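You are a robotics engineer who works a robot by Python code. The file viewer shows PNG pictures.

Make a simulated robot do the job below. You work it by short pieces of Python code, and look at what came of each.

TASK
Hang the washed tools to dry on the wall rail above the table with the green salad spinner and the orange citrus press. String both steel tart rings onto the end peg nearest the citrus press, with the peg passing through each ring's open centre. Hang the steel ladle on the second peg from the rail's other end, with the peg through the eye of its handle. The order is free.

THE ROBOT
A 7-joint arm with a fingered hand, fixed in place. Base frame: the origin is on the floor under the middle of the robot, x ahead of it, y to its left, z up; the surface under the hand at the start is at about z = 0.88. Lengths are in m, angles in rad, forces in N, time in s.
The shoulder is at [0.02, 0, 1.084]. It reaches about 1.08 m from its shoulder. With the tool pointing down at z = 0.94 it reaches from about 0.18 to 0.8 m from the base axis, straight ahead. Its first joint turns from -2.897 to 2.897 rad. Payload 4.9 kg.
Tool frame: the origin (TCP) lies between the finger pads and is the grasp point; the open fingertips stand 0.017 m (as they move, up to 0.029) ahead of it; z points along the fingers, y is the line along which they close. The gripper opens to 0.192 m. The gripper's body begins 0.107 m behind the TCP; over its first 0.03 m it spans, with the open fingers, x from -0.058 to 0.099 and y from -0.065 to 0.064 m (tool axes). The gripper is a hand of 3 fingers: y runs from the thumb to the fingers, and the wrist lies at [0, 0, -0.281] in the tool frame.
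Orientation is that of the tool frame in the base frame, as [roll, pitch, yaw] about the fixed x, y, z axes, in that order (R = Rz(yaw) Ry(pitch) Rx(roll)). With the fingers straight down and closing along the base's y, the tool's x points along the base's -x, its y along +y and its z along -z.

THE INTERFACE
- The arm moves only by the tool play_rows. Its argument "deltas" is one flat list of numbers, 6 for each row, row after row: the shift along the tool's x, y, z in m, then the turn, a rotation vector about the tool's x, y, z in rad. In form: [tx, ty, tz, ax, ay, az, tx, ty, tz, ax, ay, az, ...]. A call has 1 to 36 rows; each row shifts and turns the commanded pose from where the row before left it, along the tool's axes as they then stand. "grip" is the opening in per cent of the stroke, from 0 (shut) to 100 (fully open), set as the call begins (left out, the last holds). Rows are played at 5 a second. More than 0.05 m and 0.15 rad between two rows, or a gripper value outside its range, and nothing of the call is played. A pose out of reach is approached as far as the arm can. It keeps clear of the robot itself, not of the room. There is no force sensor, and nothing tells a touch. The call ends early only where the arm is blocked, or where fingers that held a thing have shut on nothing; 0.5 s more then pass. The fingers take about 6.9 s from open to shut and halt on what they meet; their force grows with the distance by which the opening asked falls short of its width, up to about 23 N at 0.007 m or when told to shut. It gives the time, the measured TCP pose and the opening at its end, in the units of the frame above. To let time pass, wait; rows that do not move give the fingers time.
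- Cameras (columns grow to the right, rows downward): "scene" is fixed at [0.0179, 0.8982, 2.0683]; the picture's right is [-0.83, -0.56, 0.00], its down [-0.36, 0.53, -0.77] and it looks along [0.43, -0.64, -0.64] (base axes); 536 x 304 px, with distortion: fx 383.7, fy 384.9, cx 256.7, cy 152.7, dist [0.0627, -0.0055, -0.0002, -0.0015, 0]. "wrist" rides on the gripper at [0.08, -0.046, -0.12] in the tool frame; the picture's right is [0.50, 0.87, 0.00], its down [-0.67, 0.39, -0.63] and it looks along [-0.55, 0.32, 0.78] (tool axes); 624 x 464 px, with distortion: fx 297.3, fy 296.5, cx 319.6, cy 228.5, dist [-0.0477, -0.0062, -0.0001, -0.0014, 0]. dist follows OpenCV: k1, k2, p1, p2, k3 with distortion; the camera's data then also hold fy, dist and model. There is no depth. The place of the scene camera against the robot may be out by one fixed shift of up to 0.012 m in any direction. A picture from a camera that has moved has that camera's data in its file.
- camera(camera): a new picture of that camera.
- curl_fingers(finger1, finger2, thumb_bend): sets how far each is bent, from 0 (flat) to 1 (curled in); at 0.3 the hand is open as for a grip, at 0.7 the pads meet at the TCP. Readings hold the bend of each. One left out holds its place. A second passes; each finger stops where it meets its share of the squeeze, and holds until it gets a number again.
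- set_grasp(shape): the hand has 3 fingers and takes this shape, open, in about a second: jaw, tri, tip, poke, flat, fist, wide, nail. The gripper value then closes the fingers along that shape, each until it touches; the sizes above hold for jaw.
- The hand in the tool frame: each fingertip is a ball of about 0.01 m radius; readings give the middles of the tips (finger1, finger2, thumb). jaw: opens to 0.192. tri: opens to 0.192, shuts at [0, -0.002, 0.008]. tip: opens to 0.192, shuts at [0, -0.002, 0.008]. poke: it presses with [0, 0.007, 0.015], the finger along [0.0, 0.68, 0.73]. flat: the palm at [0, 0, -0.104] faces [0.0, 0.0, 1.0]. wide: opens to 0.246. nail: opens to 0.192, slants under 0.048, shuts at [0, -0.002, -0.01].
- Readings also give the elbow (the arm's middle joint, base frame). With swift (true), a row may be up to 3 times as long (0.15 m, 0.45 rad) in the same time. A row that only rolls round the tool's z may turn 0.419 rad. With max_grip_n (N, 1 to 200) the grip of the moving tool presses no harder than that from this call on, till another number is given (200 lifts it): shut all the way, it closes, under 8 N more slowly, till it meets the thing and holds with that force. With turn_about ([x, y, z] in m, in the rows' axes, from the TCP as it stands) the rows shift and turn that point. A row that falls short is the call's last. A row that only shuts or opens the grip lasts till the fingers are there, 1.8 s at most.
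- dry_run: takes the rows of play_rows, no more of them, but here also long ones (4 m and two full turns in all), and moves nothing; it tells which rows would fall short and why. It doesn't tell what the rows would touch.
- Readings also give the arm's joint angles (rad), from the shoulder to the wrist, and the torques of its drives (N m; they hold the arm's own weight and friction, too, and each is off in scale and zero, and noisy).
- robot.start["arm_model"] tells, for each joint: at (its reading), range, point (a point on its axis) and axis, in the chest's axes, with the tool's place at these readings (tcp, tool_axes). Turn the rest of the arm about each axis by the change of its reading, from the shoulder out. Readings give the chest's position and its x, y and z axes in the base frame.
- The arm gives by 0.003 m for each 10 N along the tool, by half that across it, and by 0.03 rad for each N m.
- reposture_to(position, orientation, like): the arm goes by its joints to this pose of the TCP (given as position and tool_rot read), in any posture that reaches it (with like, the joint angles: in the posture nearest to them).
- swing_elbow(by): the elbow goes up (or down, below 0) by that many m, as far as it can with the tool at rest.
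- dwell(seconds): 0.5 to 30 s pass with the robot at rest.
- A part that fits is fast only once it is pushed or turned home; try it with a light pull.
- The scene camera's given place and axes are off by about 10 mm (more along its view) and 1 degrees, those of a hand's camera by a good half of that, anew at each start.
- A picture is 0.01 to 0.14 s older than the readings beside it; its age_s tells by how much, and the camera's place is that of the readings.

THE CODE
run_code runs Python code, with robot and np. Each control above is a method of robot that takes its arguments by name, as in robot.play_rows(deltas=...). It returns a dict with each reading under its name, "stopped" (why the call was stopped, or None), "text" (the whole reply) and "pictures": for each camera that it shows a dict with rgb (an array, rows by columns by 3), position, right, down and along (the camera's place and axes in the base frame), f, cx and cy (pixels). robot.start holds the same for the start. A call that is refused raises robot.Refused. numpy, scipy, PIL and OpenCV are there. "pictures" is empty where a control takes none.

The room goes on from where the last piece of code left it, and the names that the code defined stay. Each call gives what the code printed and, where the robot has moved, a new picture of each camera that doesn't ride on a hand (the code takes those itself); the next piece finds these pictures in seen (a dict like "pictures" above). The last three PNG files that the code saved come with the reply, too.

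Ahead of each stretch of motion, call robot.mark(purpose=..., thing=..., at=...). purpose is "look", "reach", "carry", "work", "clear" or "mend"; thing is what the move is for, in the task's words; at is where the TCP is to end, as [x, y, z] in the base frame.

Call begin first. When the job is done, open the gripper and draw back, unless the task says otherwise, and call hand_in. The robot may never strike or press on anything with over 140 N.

Request:
begin()

```text
The code runs in /workdir/runs/start0.
time: 0.0
position: [0.4605, 0.0463, 1.3336]
tool_rot: [3.14, -0.001, 3.142]
opening: 0.1919
shape: jaw
bend: [0.3, 0.3, 0.3]
fingertips: [[0.0914, 0.0527, 0.0088], [-0.0912, 0.0531, 0.0082], [-0.0006, -0.106, 0.0078]]
joint angles: [-0.258, 0.061, -0.065, 1.257, 0.0, 1.888, -1.312]
joint torques: [-0.68, -12.14, -15.6, -15.08, -1.26, 0.15, 0.1]
elbow: [0.0653, 0.0122, 1.4446]
chest position: [0.0009, 0.0003, 1.0838]
chest axes: [[1.0, 0.0, 0.0], [0.0, 1.0, 0.0], [0.0, 0.0, 1.0]]
at 0 s; pictures: scene
```

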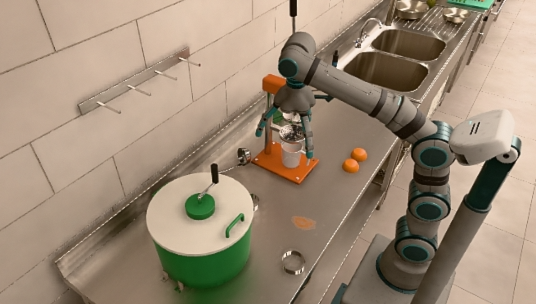

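```python
import cv2, json
from PIL import Image
print({k:v for k,v in robot.start.items() if k not in('pictures',)})
s=robot.camera(camera='scene'); w=robot.camera(camera='wrist')
print(s['text']); print(w['text'])
S0=s['pictures']['scene']; W0=w['pictures']['wrist']
print({k:v for k,v in S0.items() if k!='rgb'}); print({k:v for k,v in W0.items() if k!='rgb'})
def save(p,name,sc=2,box=None):
    im=p['rgb'] if isinstance(p,dict) else p
    im=np.asarray(im).astype(np.uint8)
    if box: im=im[box[1]:box[3],box[0]:box[2]]
    im=cv2.resize(im,None,fx=sc,fy=sc,interpolation=cv2.INTER_CUBIC)
    Image.fromarray(im).save(name)
save(S0,'s0.png',3); save(W0,'w0.png',2)
```

```text
{'stopped': None, 'text': 'time: 0.0\nposition: [0.4605, 0.0463, 1.3336]\ntool_rot: [3.14, -0.001, 3.142]\nopening: 0.1919\nshape: jaw\nbend: [0.3, 0.3, 0.3]\nfingertips: [[0.0914, 0.0527, 0.0088], [-0.0912, 0.0531, 0.0082], [-0.0006, -0.106, 0.0078]]\njoint angles: [-0.258, 0.061, -0.065, 1.257, 0.0, 1.888, -1.312]\njoint torques: [-0.68, -12.14, -15.6, -15.08, -1.26, 0.15, 0.1]\nelbow: [0.0653, 0.0122, 1.4446]\nchest position: [0.0009, 0.0003, 1.0838]\nchest axes: [[1.0, 0.0, 0.0], [0.0, 1.0, 0.0], [0.0, 0.0, 1.0]]', 'time': 0.0, 'position': [0.4605, 0.0463, 1.3336], 'tool_rot': [3.14, -0.001, 3.142], 'opening': 0.1919, 'shape': 'jaw', 'bend': [0.3, 0.3, 0.3], 'fingertips': [[0.0914, 0.0527, 0.0088], [-0.0912, 0.0531, 0.0082], [-0.0006, -0.106, 0.0078]], 'joint angles': [-0.258, 0.061, -0.065, 1.257, 0.0, 1.888, -1.312], 'joint torques': [-0.68, -12.14, -15.6, -15.08, -1.26, 0.15, 0.1], 'elbow': [0.0653, 0.0122, 1.4446], 'chest position': [0.0009, 0.0003, 1.0838], 'chest axes': [[1.0, 0.0, 0.0], [0.0, 1.0, 0.0], [0.0, 0.0, 1.0]], 'arm_model': {'at': [-0.25813, 0.06091, -0.06475, 1.25734, -0.00017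, 1.8881, -1.31249], 'range': [[-2.86234, 2.86234], [-1.46608, 2.05949], [-0.45379, 1.65806], [0.03491, 2.56563], [-2.86234, 2.86234], [-2.00713, 2.00713], [-3.00197, 3.00197]], 'point': [[0.02, 0.0, -0.1732], [0.02, 0.0, 0.0002], [0.0306, 0.0028, 0.1808], [0.0682, 0.0127, 0.3618], [0.1801, 0.0422, 0.4415], [0.4607, 0.0458, 0.5309], [0.4607, 0.0458, 0.4609]], 'axis': [[0.0, 0.0, -1.0], [-0.2553, 0.9669, 0.0], [-0.2553, 0.9669, 0.0], [-0.2553, 0.9669, 0.0], [0.9186, 0.2426, 0.312], [-0.2553, 0.9669, -0.0001], [0.0001, 0.0, -1.0]], 'slides': [False, False, False, False, False, False, False], 'tcp': [0.4607, 0.0457, 0.2497], 'tool_axes': [[-1.0, 0.0001, -0.0001], [0.0001, 1.0, 0.0], [0.0001, 0.0, -1.0]]}}
taken
taken
{'position': array([0.0179, 0.8982, 2.0683]), 'right': array([-0.8266, -0.5628,  0.    ]), 'down': array([-0.3597,  0.5284, -0.769 ]), 'along': array([ 0.4328, -0.6357, -0.6392]), 'f': 383.7, 'cx': 256.7, 'cy': 152.7, 'fy': 384.9, 'dist': array([ 0.0627, -0.0055, -0.0002, -0.0015,  0.    ]), 'model': 'radial', 'age_s': 0.092}
{'position': array([ 3.8300e-01, -6.0000e-04,  1.4526e+00]), 'right': array([-0.5003,  0.8659,  0.0017]), 'down': array([0.6715, 0.3868, 0.632 ]), 'along': array([ 0.5465,  0.3173, -0.775 ]), 'f': 297.3, 'cx': 319.6, 'cy': 228.5, 'fy': 296.5, 'dist': array([-0.0477, -0.0062, -0.0001, -0.0014,  0.    ]), 'model': 'radial', 'age_s': 0.027}
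at 0 s; pictures: s0.png, w0.png
```

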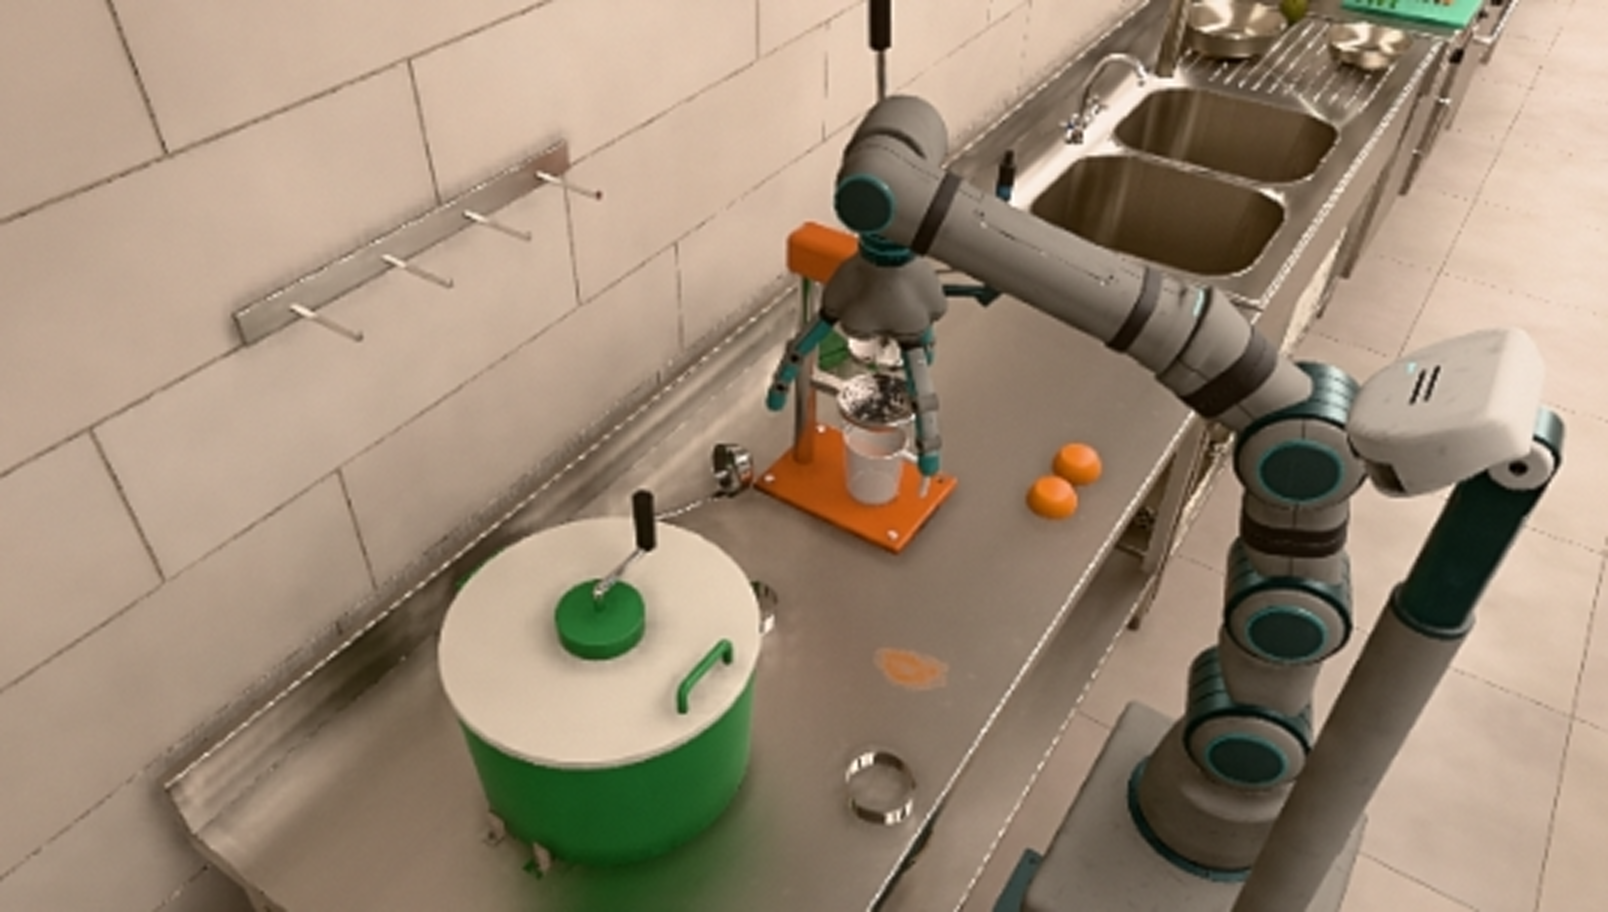

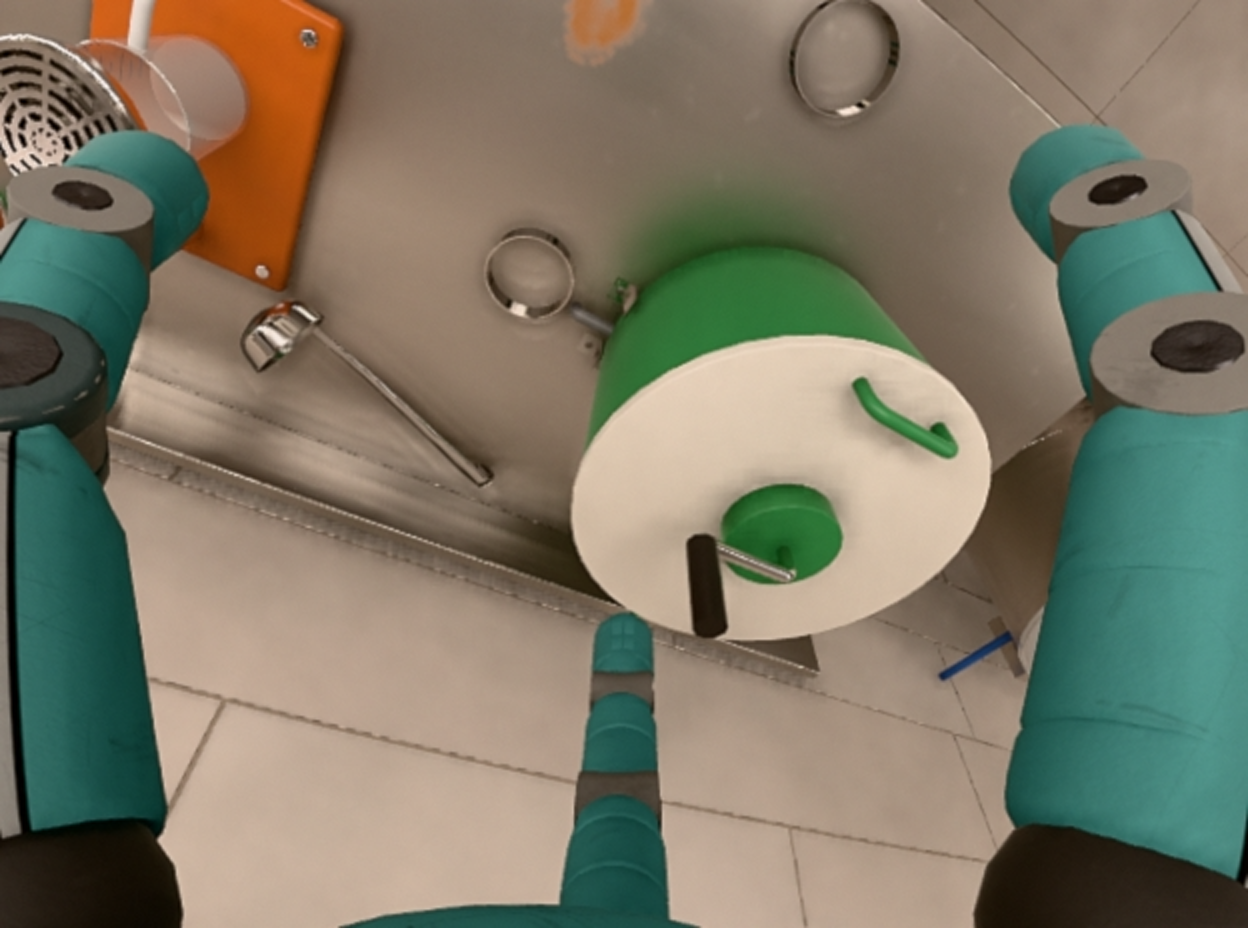

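```python
from scipy.spatial.transform import Rotation as Rot
np.set_printoptions(precision=4,suppress=True)
def KK(p): return np.array([[p['f'],0,p['cx']],[0,p['fy'],p['cy']],[0,0,1.]])
def RC(p): return np.array([p['right'],p['down'],p['along']]).T
def ray(p,u,v):
    x=cv2.undistortPoints(np.array([[[u,v]]],float),KK(p),np.array(p['dist']))[0,0]
    d=RC(p)@np.array([x[0],x[1],1.]); return np.array(p['position']),d/np.linalg.norm(d)
def onz(p,u,v,z):
    o,d=ray(p,u,v); return o+d*(z-o[2])/d[2]
def onx(p,u,v,x):
    o,d=ray(p,u,v); return o+d*(x-o[0])/d[0]
def proj(p,X):
    X=np.atleast_2d(np.array(X,float)); c=(X-np.array(p['position']))@RC(p)
    return cv2.projectPoints(c,np.zeros(3),np.zeros(3),KK(p),np.array(p['dist']))[0][:,0,:]
def tri(*obs):
    A=np.zeros((3,3));b=np.zeros(3);rs=[]
    for p,u,v in obs:
        o,d=ray(p,u,v);M=np.eye(3)-np.outer(d,d);A+=M;b+=M@o;rs.append((o,M))
    X=np.linalg.solve(A,b); return X,[round(float(np.linalg.norm(M@(X-o))),4) for o,M in rs]
def zoom(p,name,box,sc=8,step=10,pts=None):
    im=np.asarray(p['rgb']).astype(np.uint8)[box[1]:box[3],box[0]:box[2]]
    im=cv2.resize(im,None,fx=sc,fy=sc,interpolation=cv2.INTER_CUBIC).copy()
    for u in range((box[0]+step-1)//step*step,box[2],step):
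        x=int((u-box[0]+.5)*sc); cv2.line(im,(x,0),(x,8),(0,0,255),1); cv2.putText(im,str(u),(x-12,20),0,.4,(0,0,255),1)
    for v in range((box[1]+step-1)//step*step,box[3],step):
        y=int((v-box[1]+.5)*sc); cv2.line(im,(0,y),(8,y),(0,0,255),1); cv2.putText(im,str(v),(10,y+4),0,.4,(0,0,255),1)
    if pts is not None:
        for u,v in pts: cv2.circle(im,(int(round((u-box[0]+.5)*sc)),int(round((v-box[1]+.5)*sc))),2,(255,0,0),-1)
    Image.fromarray(im).save(name)
zoom(S0,'a.png',(70,35,215,125),10)
zoom(W0,'b.png',(110,100,330,260),6)
zoom(S0,'c.png',(200,135,320,285),7)
```

```text
at 0 s; pictures: a.png, b.png, c.png
```

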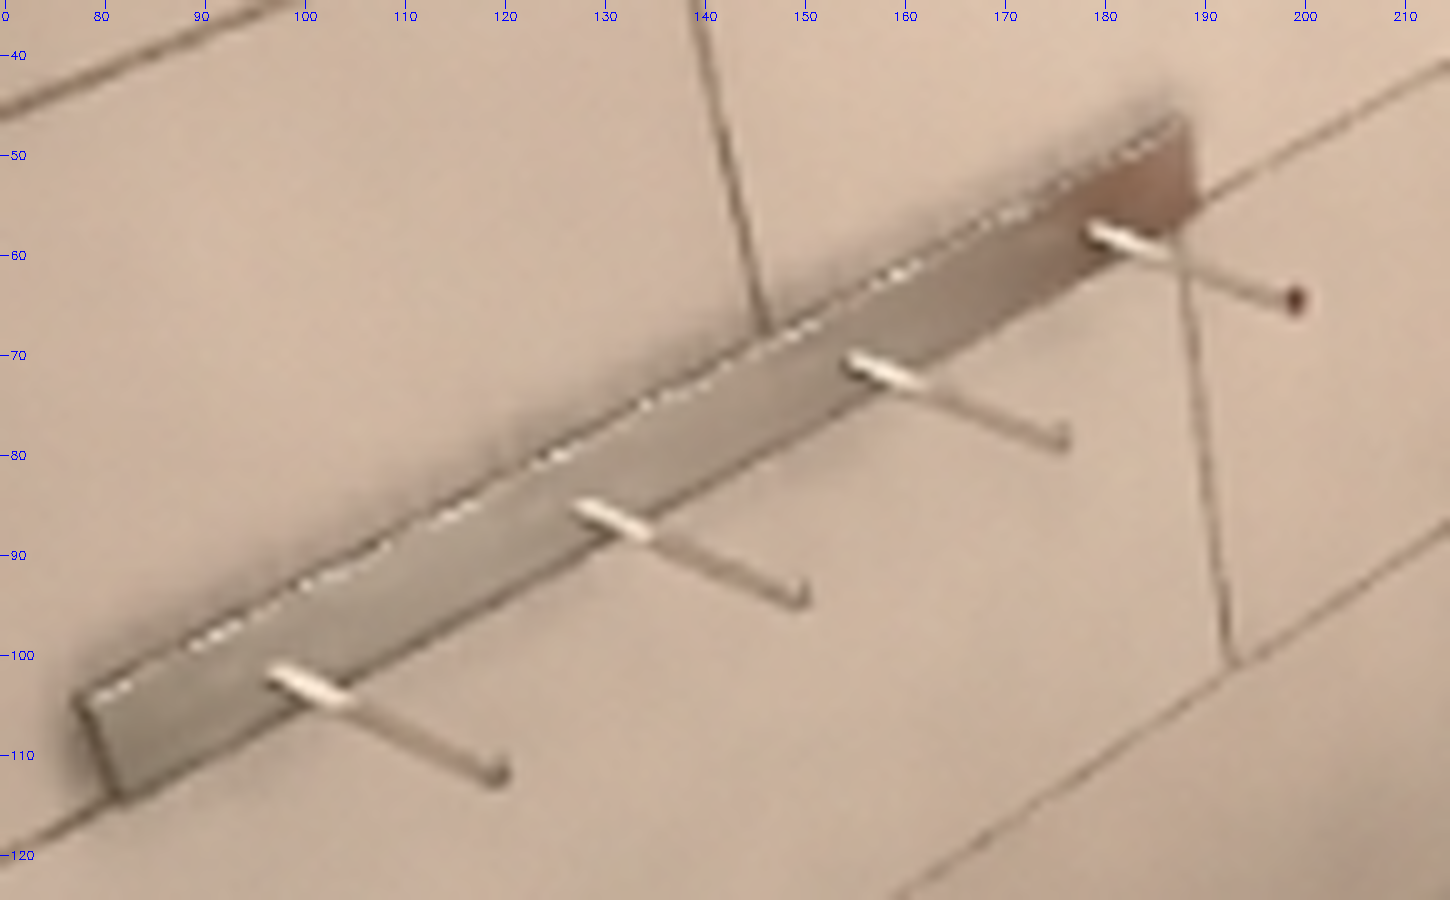

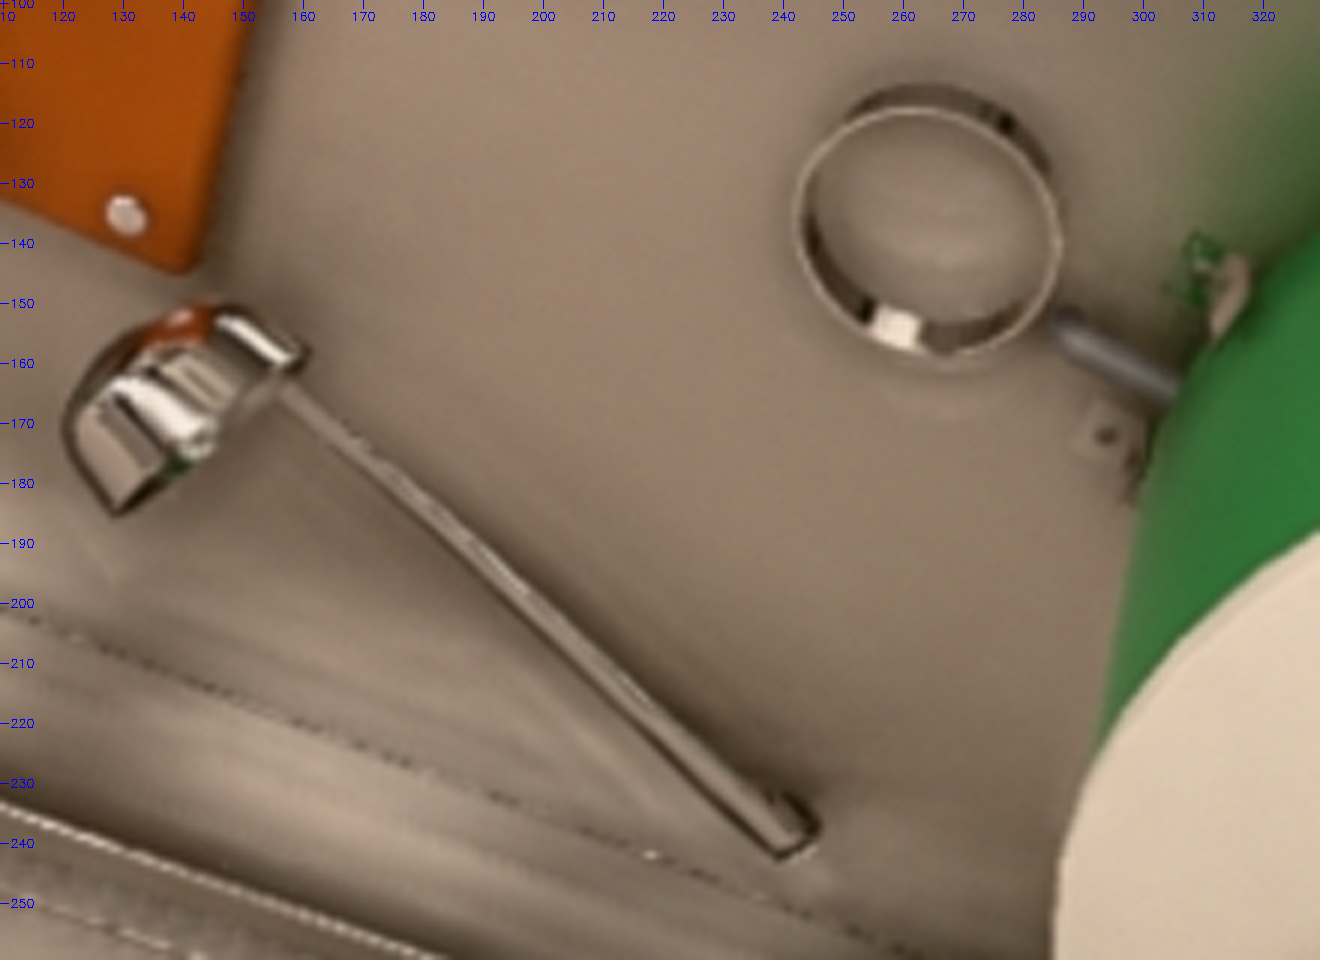

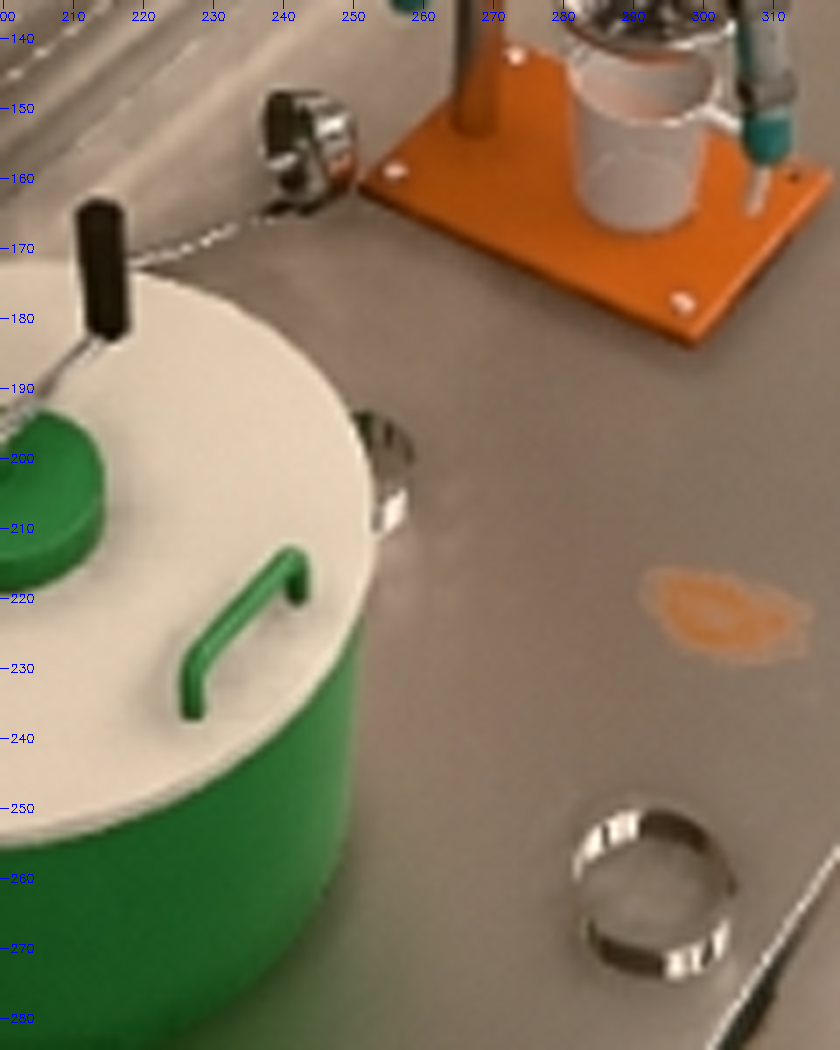

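```python
zoom(W0,'a.png',(380,0,470,70),12)
zoom(W0,'b.png',(280,150,510,345),6)
zoom(S0,'c.png',(40,150,270,304),6)
print('screw back',tri((S0,256,159),(W0,130.5,135.3)))
print('screw front',tri((S0,297,177.7),(W0,154,18.6)))
for z in (0.88,0.90):
    print(z,'ringA',onz(W0,423,29,z),onz(S0,293,262,z),'ringB',onz(W0,264.5,139,z))
    print('ladle',onz(W0,243,239,z),onz(W0,156,164,z),onz(W0,138,166,z))
```

```text
screw back (array([ 0.7661, -0.2114,  0.9051]), [0.0137, 0.0137])
screw front (array([ 0.5387, -0.1967,  0.9285]), [0.0129, 0.0129])
0.88 ringA [0.3355 0.1694 0.88  ] [0.3693 0.1497 0.88  ] ringB [0.641  0.0223 0.88  ]
ladle [0.9149 0.0811 0.88  ] [ 0.8067 -0.1583  0.88  ] [ 0.8311 -0.1922  0.88  ]
0.9 ringA [0.3371 0.1635 0.9   ] [0.3634 0.1623 0.9   ] ringB [0.632  0.0215 0.9   ]
ladle [0.8964 0.0783 0.9   ] [ 0.7919 -0.1528  0.9   ] [ 0.8154 -0.1855  0.9   ]
at 0 s; pictures: a.png, b.png, c.png
```

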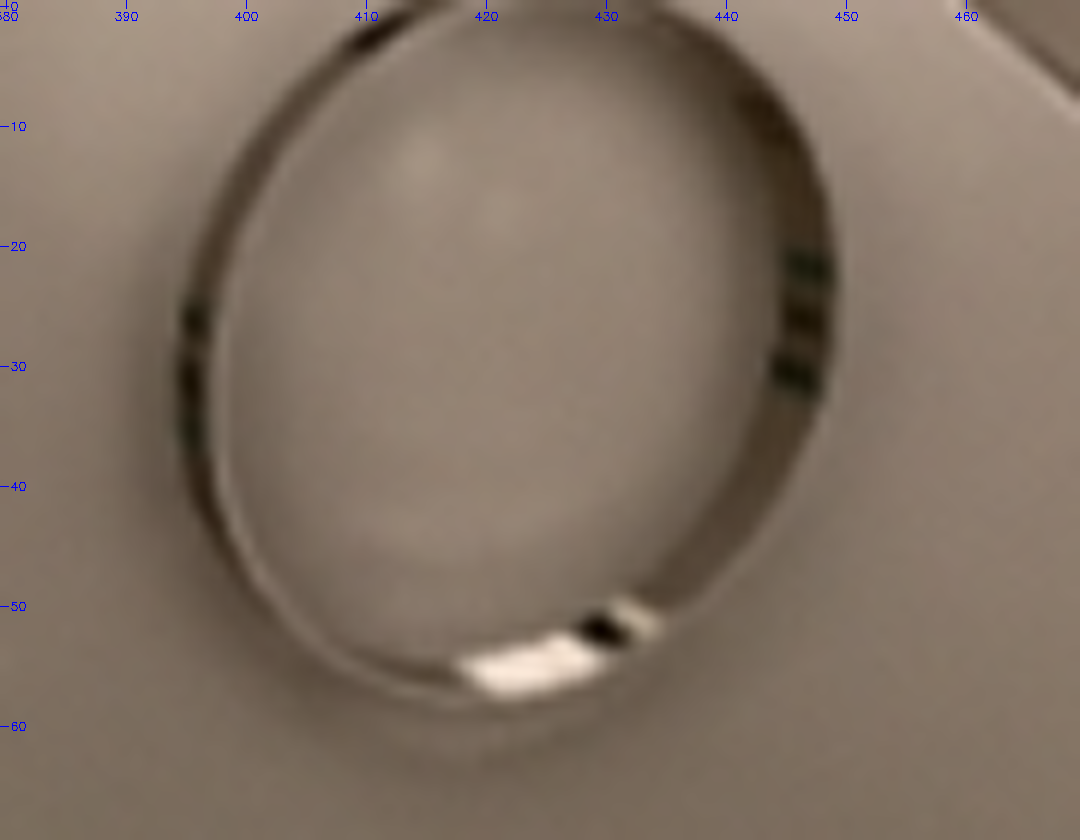

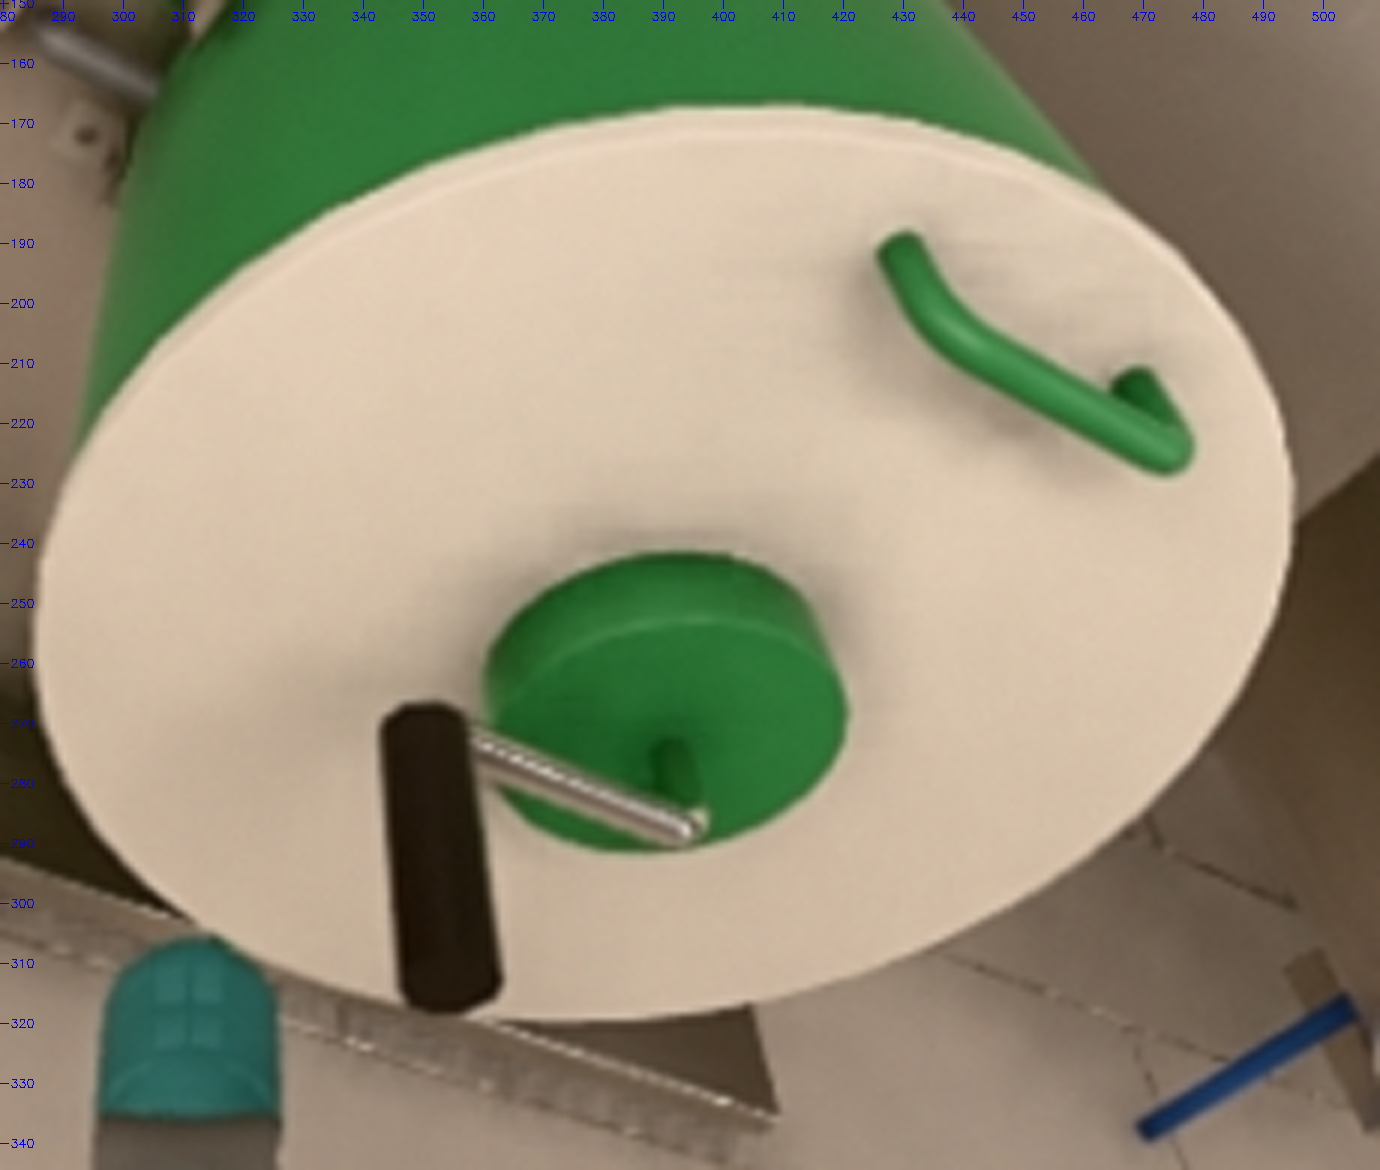

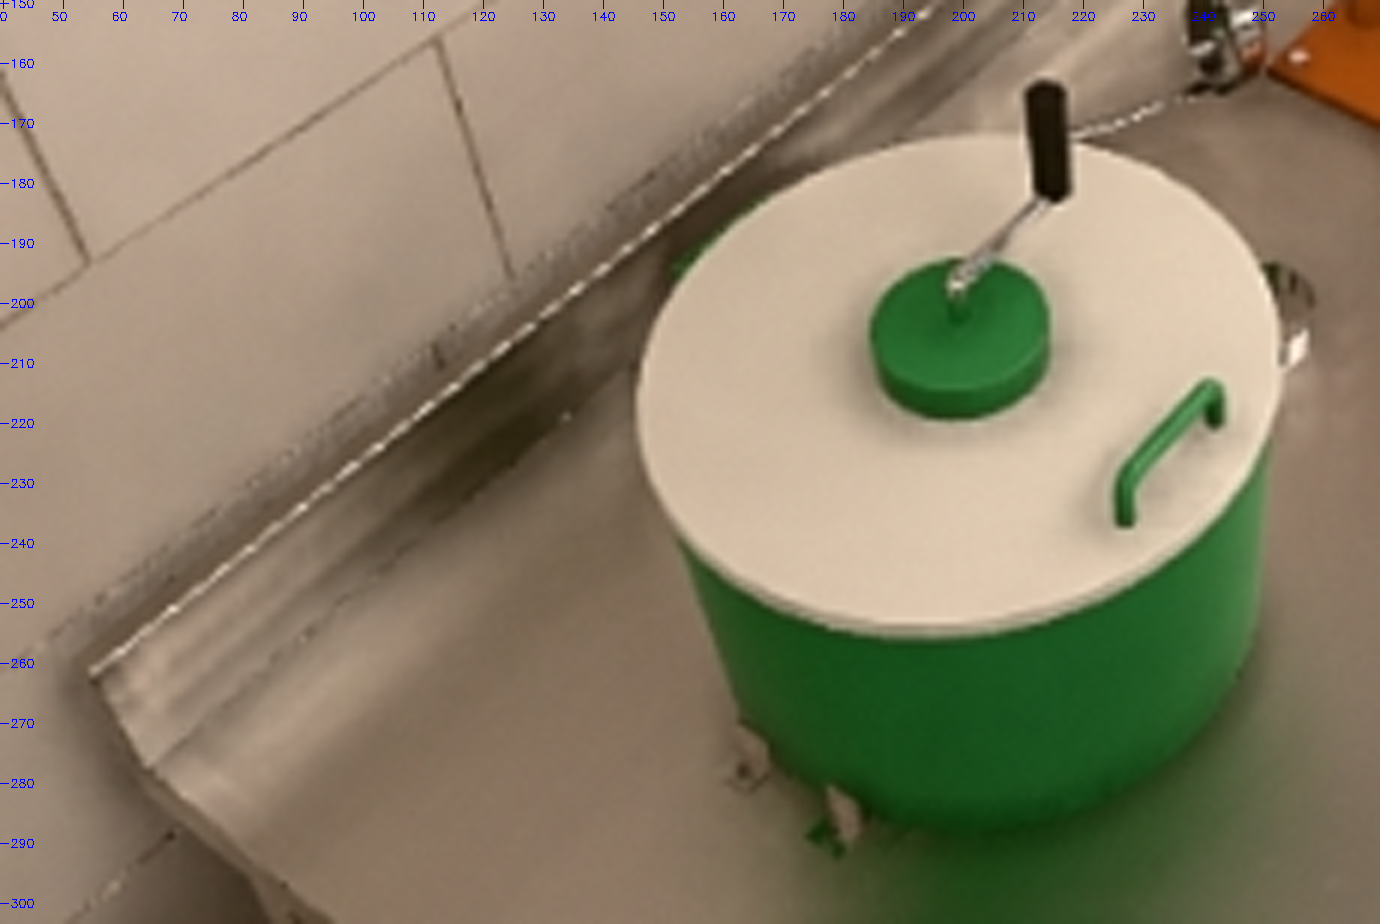

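```python
print('handle foot1',tri((S0,242,220),(W0,429.5,191)))
print('handle foot2',tri((S0,227,236.5),(W0,468.3,213.3)))
print('crank hub',tri((S0,199,196),(W0,394,287)))
print('crank top',tri((S0,213.5,165),(W0,354.5,314)))
print('splash corner',tri((S0,55,261.7),(W0,409,336)))
def pose(r): return np.array(r['position']),Rot.from_euler('xyz',r['tool_rot']).as_matrix()
P0,R0=pose(robot.start)
tips=P0+np.array(robot.start['fingertips'])@R0.T
print(proj(S0,tips),proj(W0,tips))
# average several frames for less noise
def shot(cam,n=4):
    ims=[];
    for i in range(n):
        p=robot.camera(camera=cam)['pictures'][cam]; ims.append(np.asarray(p['rgb']).astype(float))
    p=dict(p); p['rgb']=np.clip(np.mean(ims,0)+.5,0,255).astype(np.uint8); return p
S0=shot('scene');W0=shot('wrist')
zoom(S0,'a.png',(245,20,345,175),7,pts=proj(S0,np.vstack([tips,P0+R0@[0,0,-0.281]])))
zoom(W0,'b.png',(0,0,624,464),2,step=50,pts=proj(W0,tips))
zoom(S0,'c.png',(0,0,300,230),5,step=20)
```

```text
handle foot1 (array([0.5075, 0.2469, 1.1012]), [0.0113, 0.0113])
handle foot2 (array([0.5072, 0.3262, 1.1008]), [0.0116, 0.0116])
crank hub (array([0.6522, 0.2854, 1.1559]), [0.0123, 0.0123])
crank top (array([0.6547, 0.204 , 1.2301]), [0.0101, 0.0101])
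splash corner (array([0.9688, 0.6462, 0.9761]), [0.0153, 0.0153])
[[310.654  160.5004]
 [259.3305 139.1374]
 [308.7036 124.1593]] [[534.9524 109.3493]
 [322.2574 323.3759]
 [107.2304 110.1127]]
at 0 s; pictures: a.png, b.png, c.png
```

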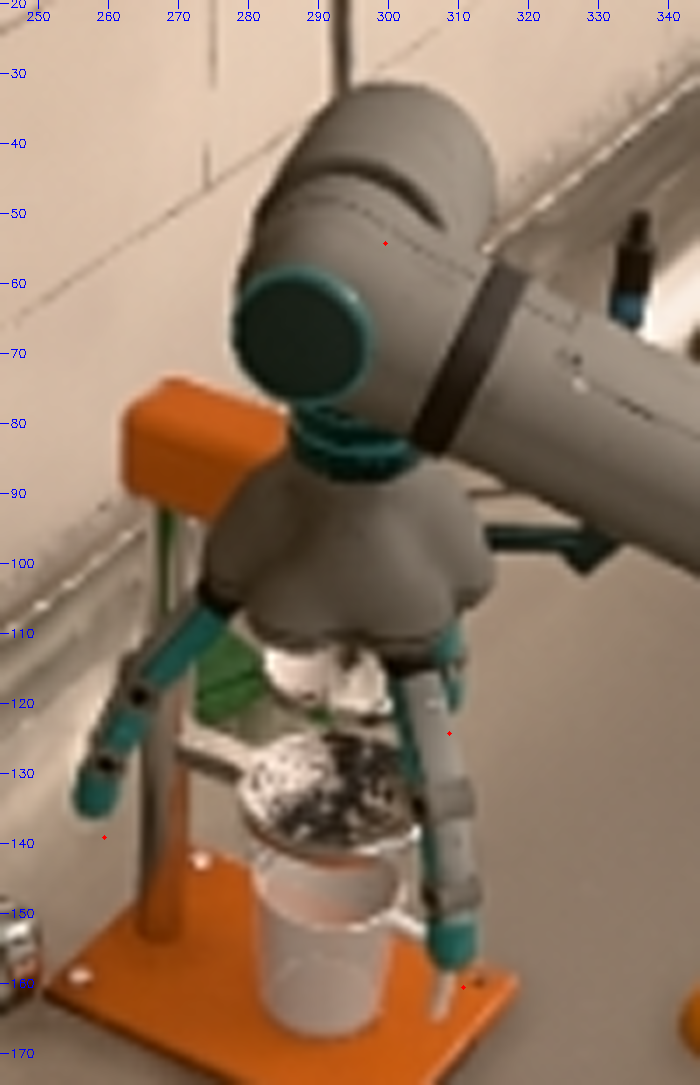

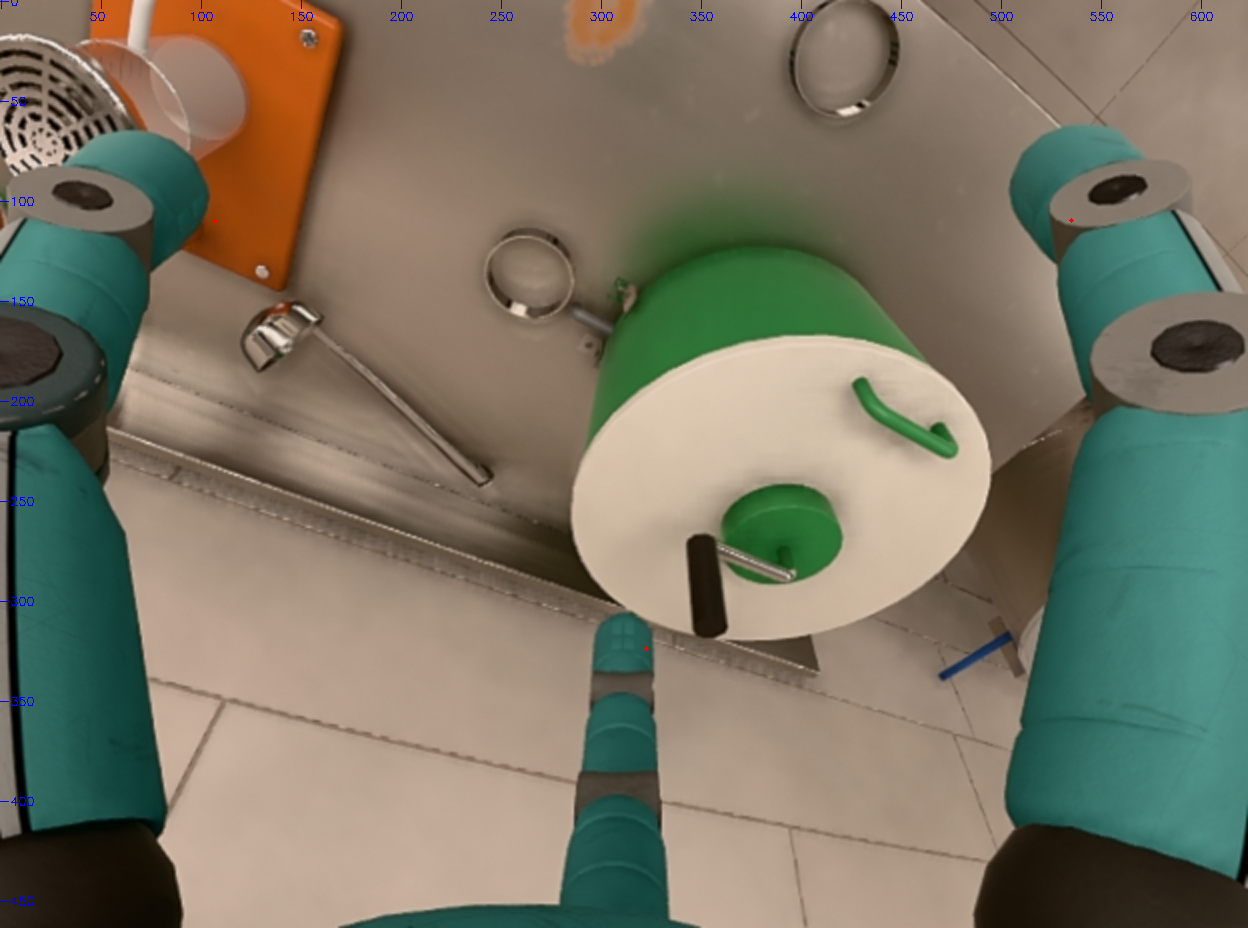

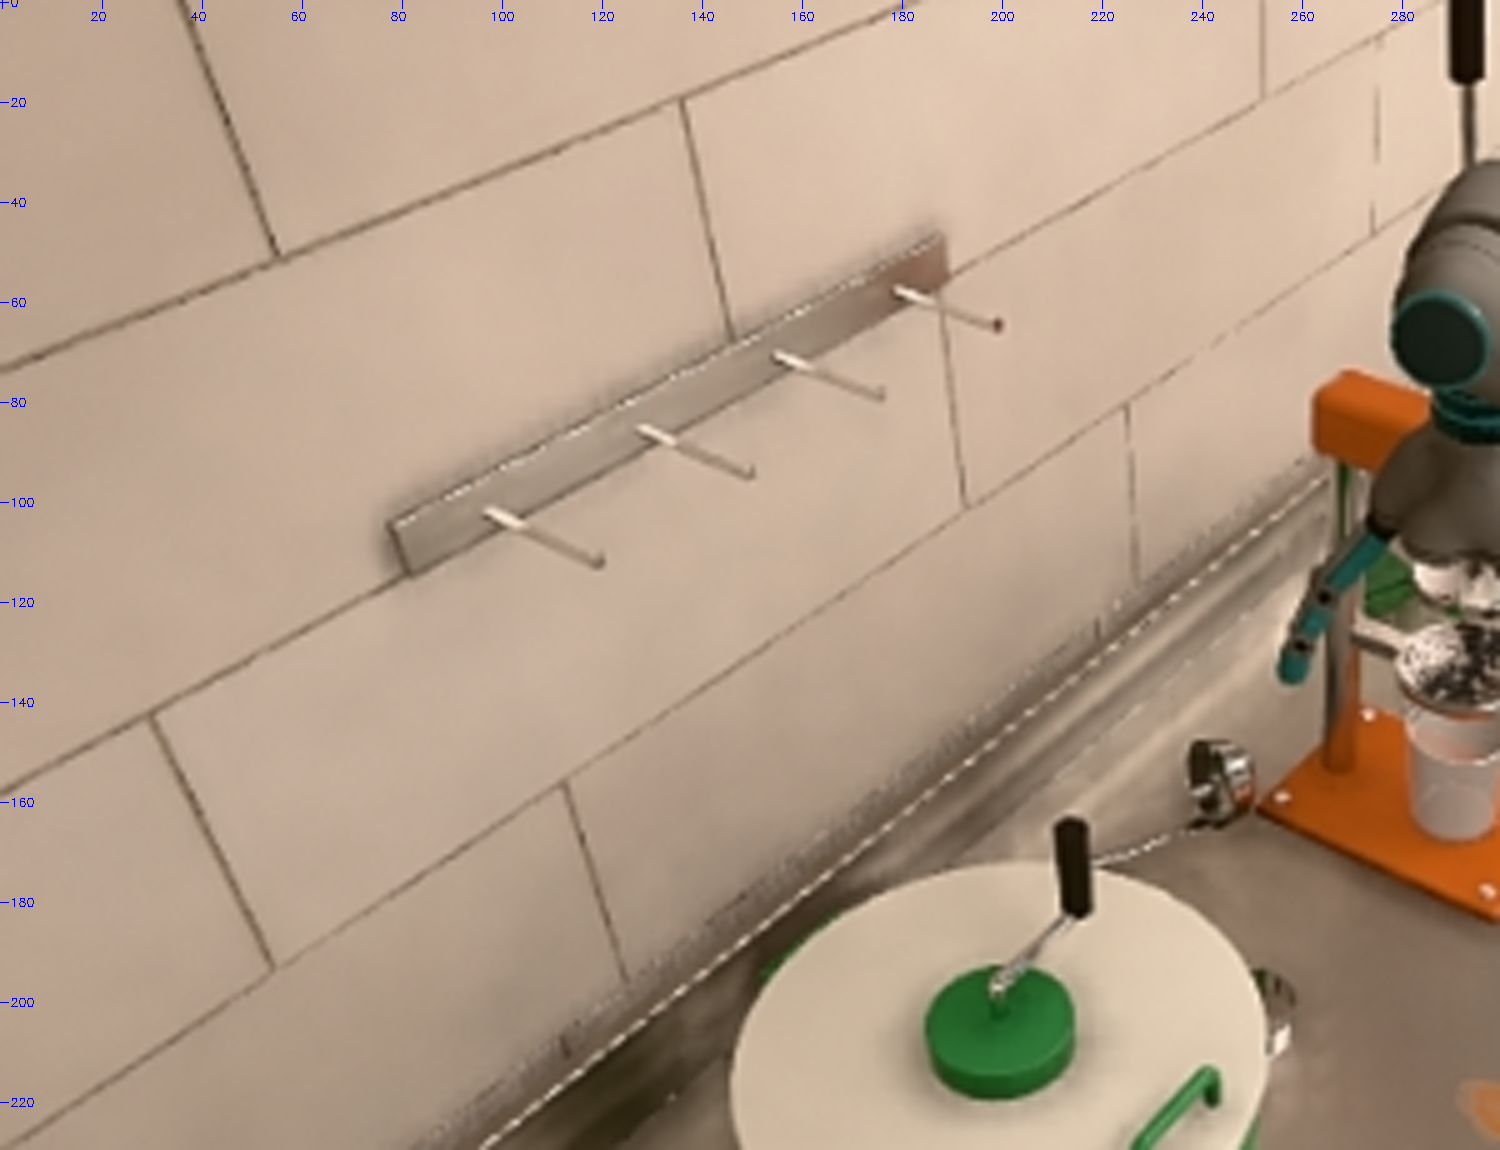

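```python
for n,(u,v) in dict(T1=(55.3,51.3),T2=(135.8,19.2),T3=(29.8,142.2),T4=(54.3,193.2),T5=(112.3,155.7),T6=(192.7,101),T7=(224.7,80.2),T8=(252,19.8),T9=(274,46),p1=(97,101.7),p2=(127.5,85.3),p3=(154.5,70.7),p4=(178.7,57.7)).items(): print(n,onx(S0,u,v,0.99))
for uv in [(111,350),(395,414),(478,367)]: print(uv,onx(W0,*uv,0.99))
zoom(W0,'a.png',(20,55,120,140),10)
zoom(W0,'b.png',(495,55,595,140),10)
zoom(W0,'c.png',(90,295,500,430),4,step=20)
```

```text
T1 [0.99   0.4038 1.617 ]
T2 [0.99   0.1303 1.6181]
T3 [0.99   0.5555 1.4147]
T4 [0.99   0.556  1.2198]
T5 [0.99   0.3423 1.2184]
T6 [ 0.99   -0.0654  1.2252]
T7 [ 0.99   -0.2774  1.223 ]
T8 [ 0.99   -0.4931  1.4231]
T9 [ 0.99   -0.6867  1.2294]
p1 [0.99   0.3362 1.4293]
p2 [0.99   0.2173 1.4302]
p3 [0.99   0.0977 1.431 ]
p4 [ 0.99   -0.023   1.4312]
(111, 350) [ 0.99   -0.0753  1.1946]
(395, 414) [0.99   0.5666 1.1882]
(478, 367) [0.99   0.9988 0.9728]
at 0 s; pictures: a.png, b.png, c.png
```

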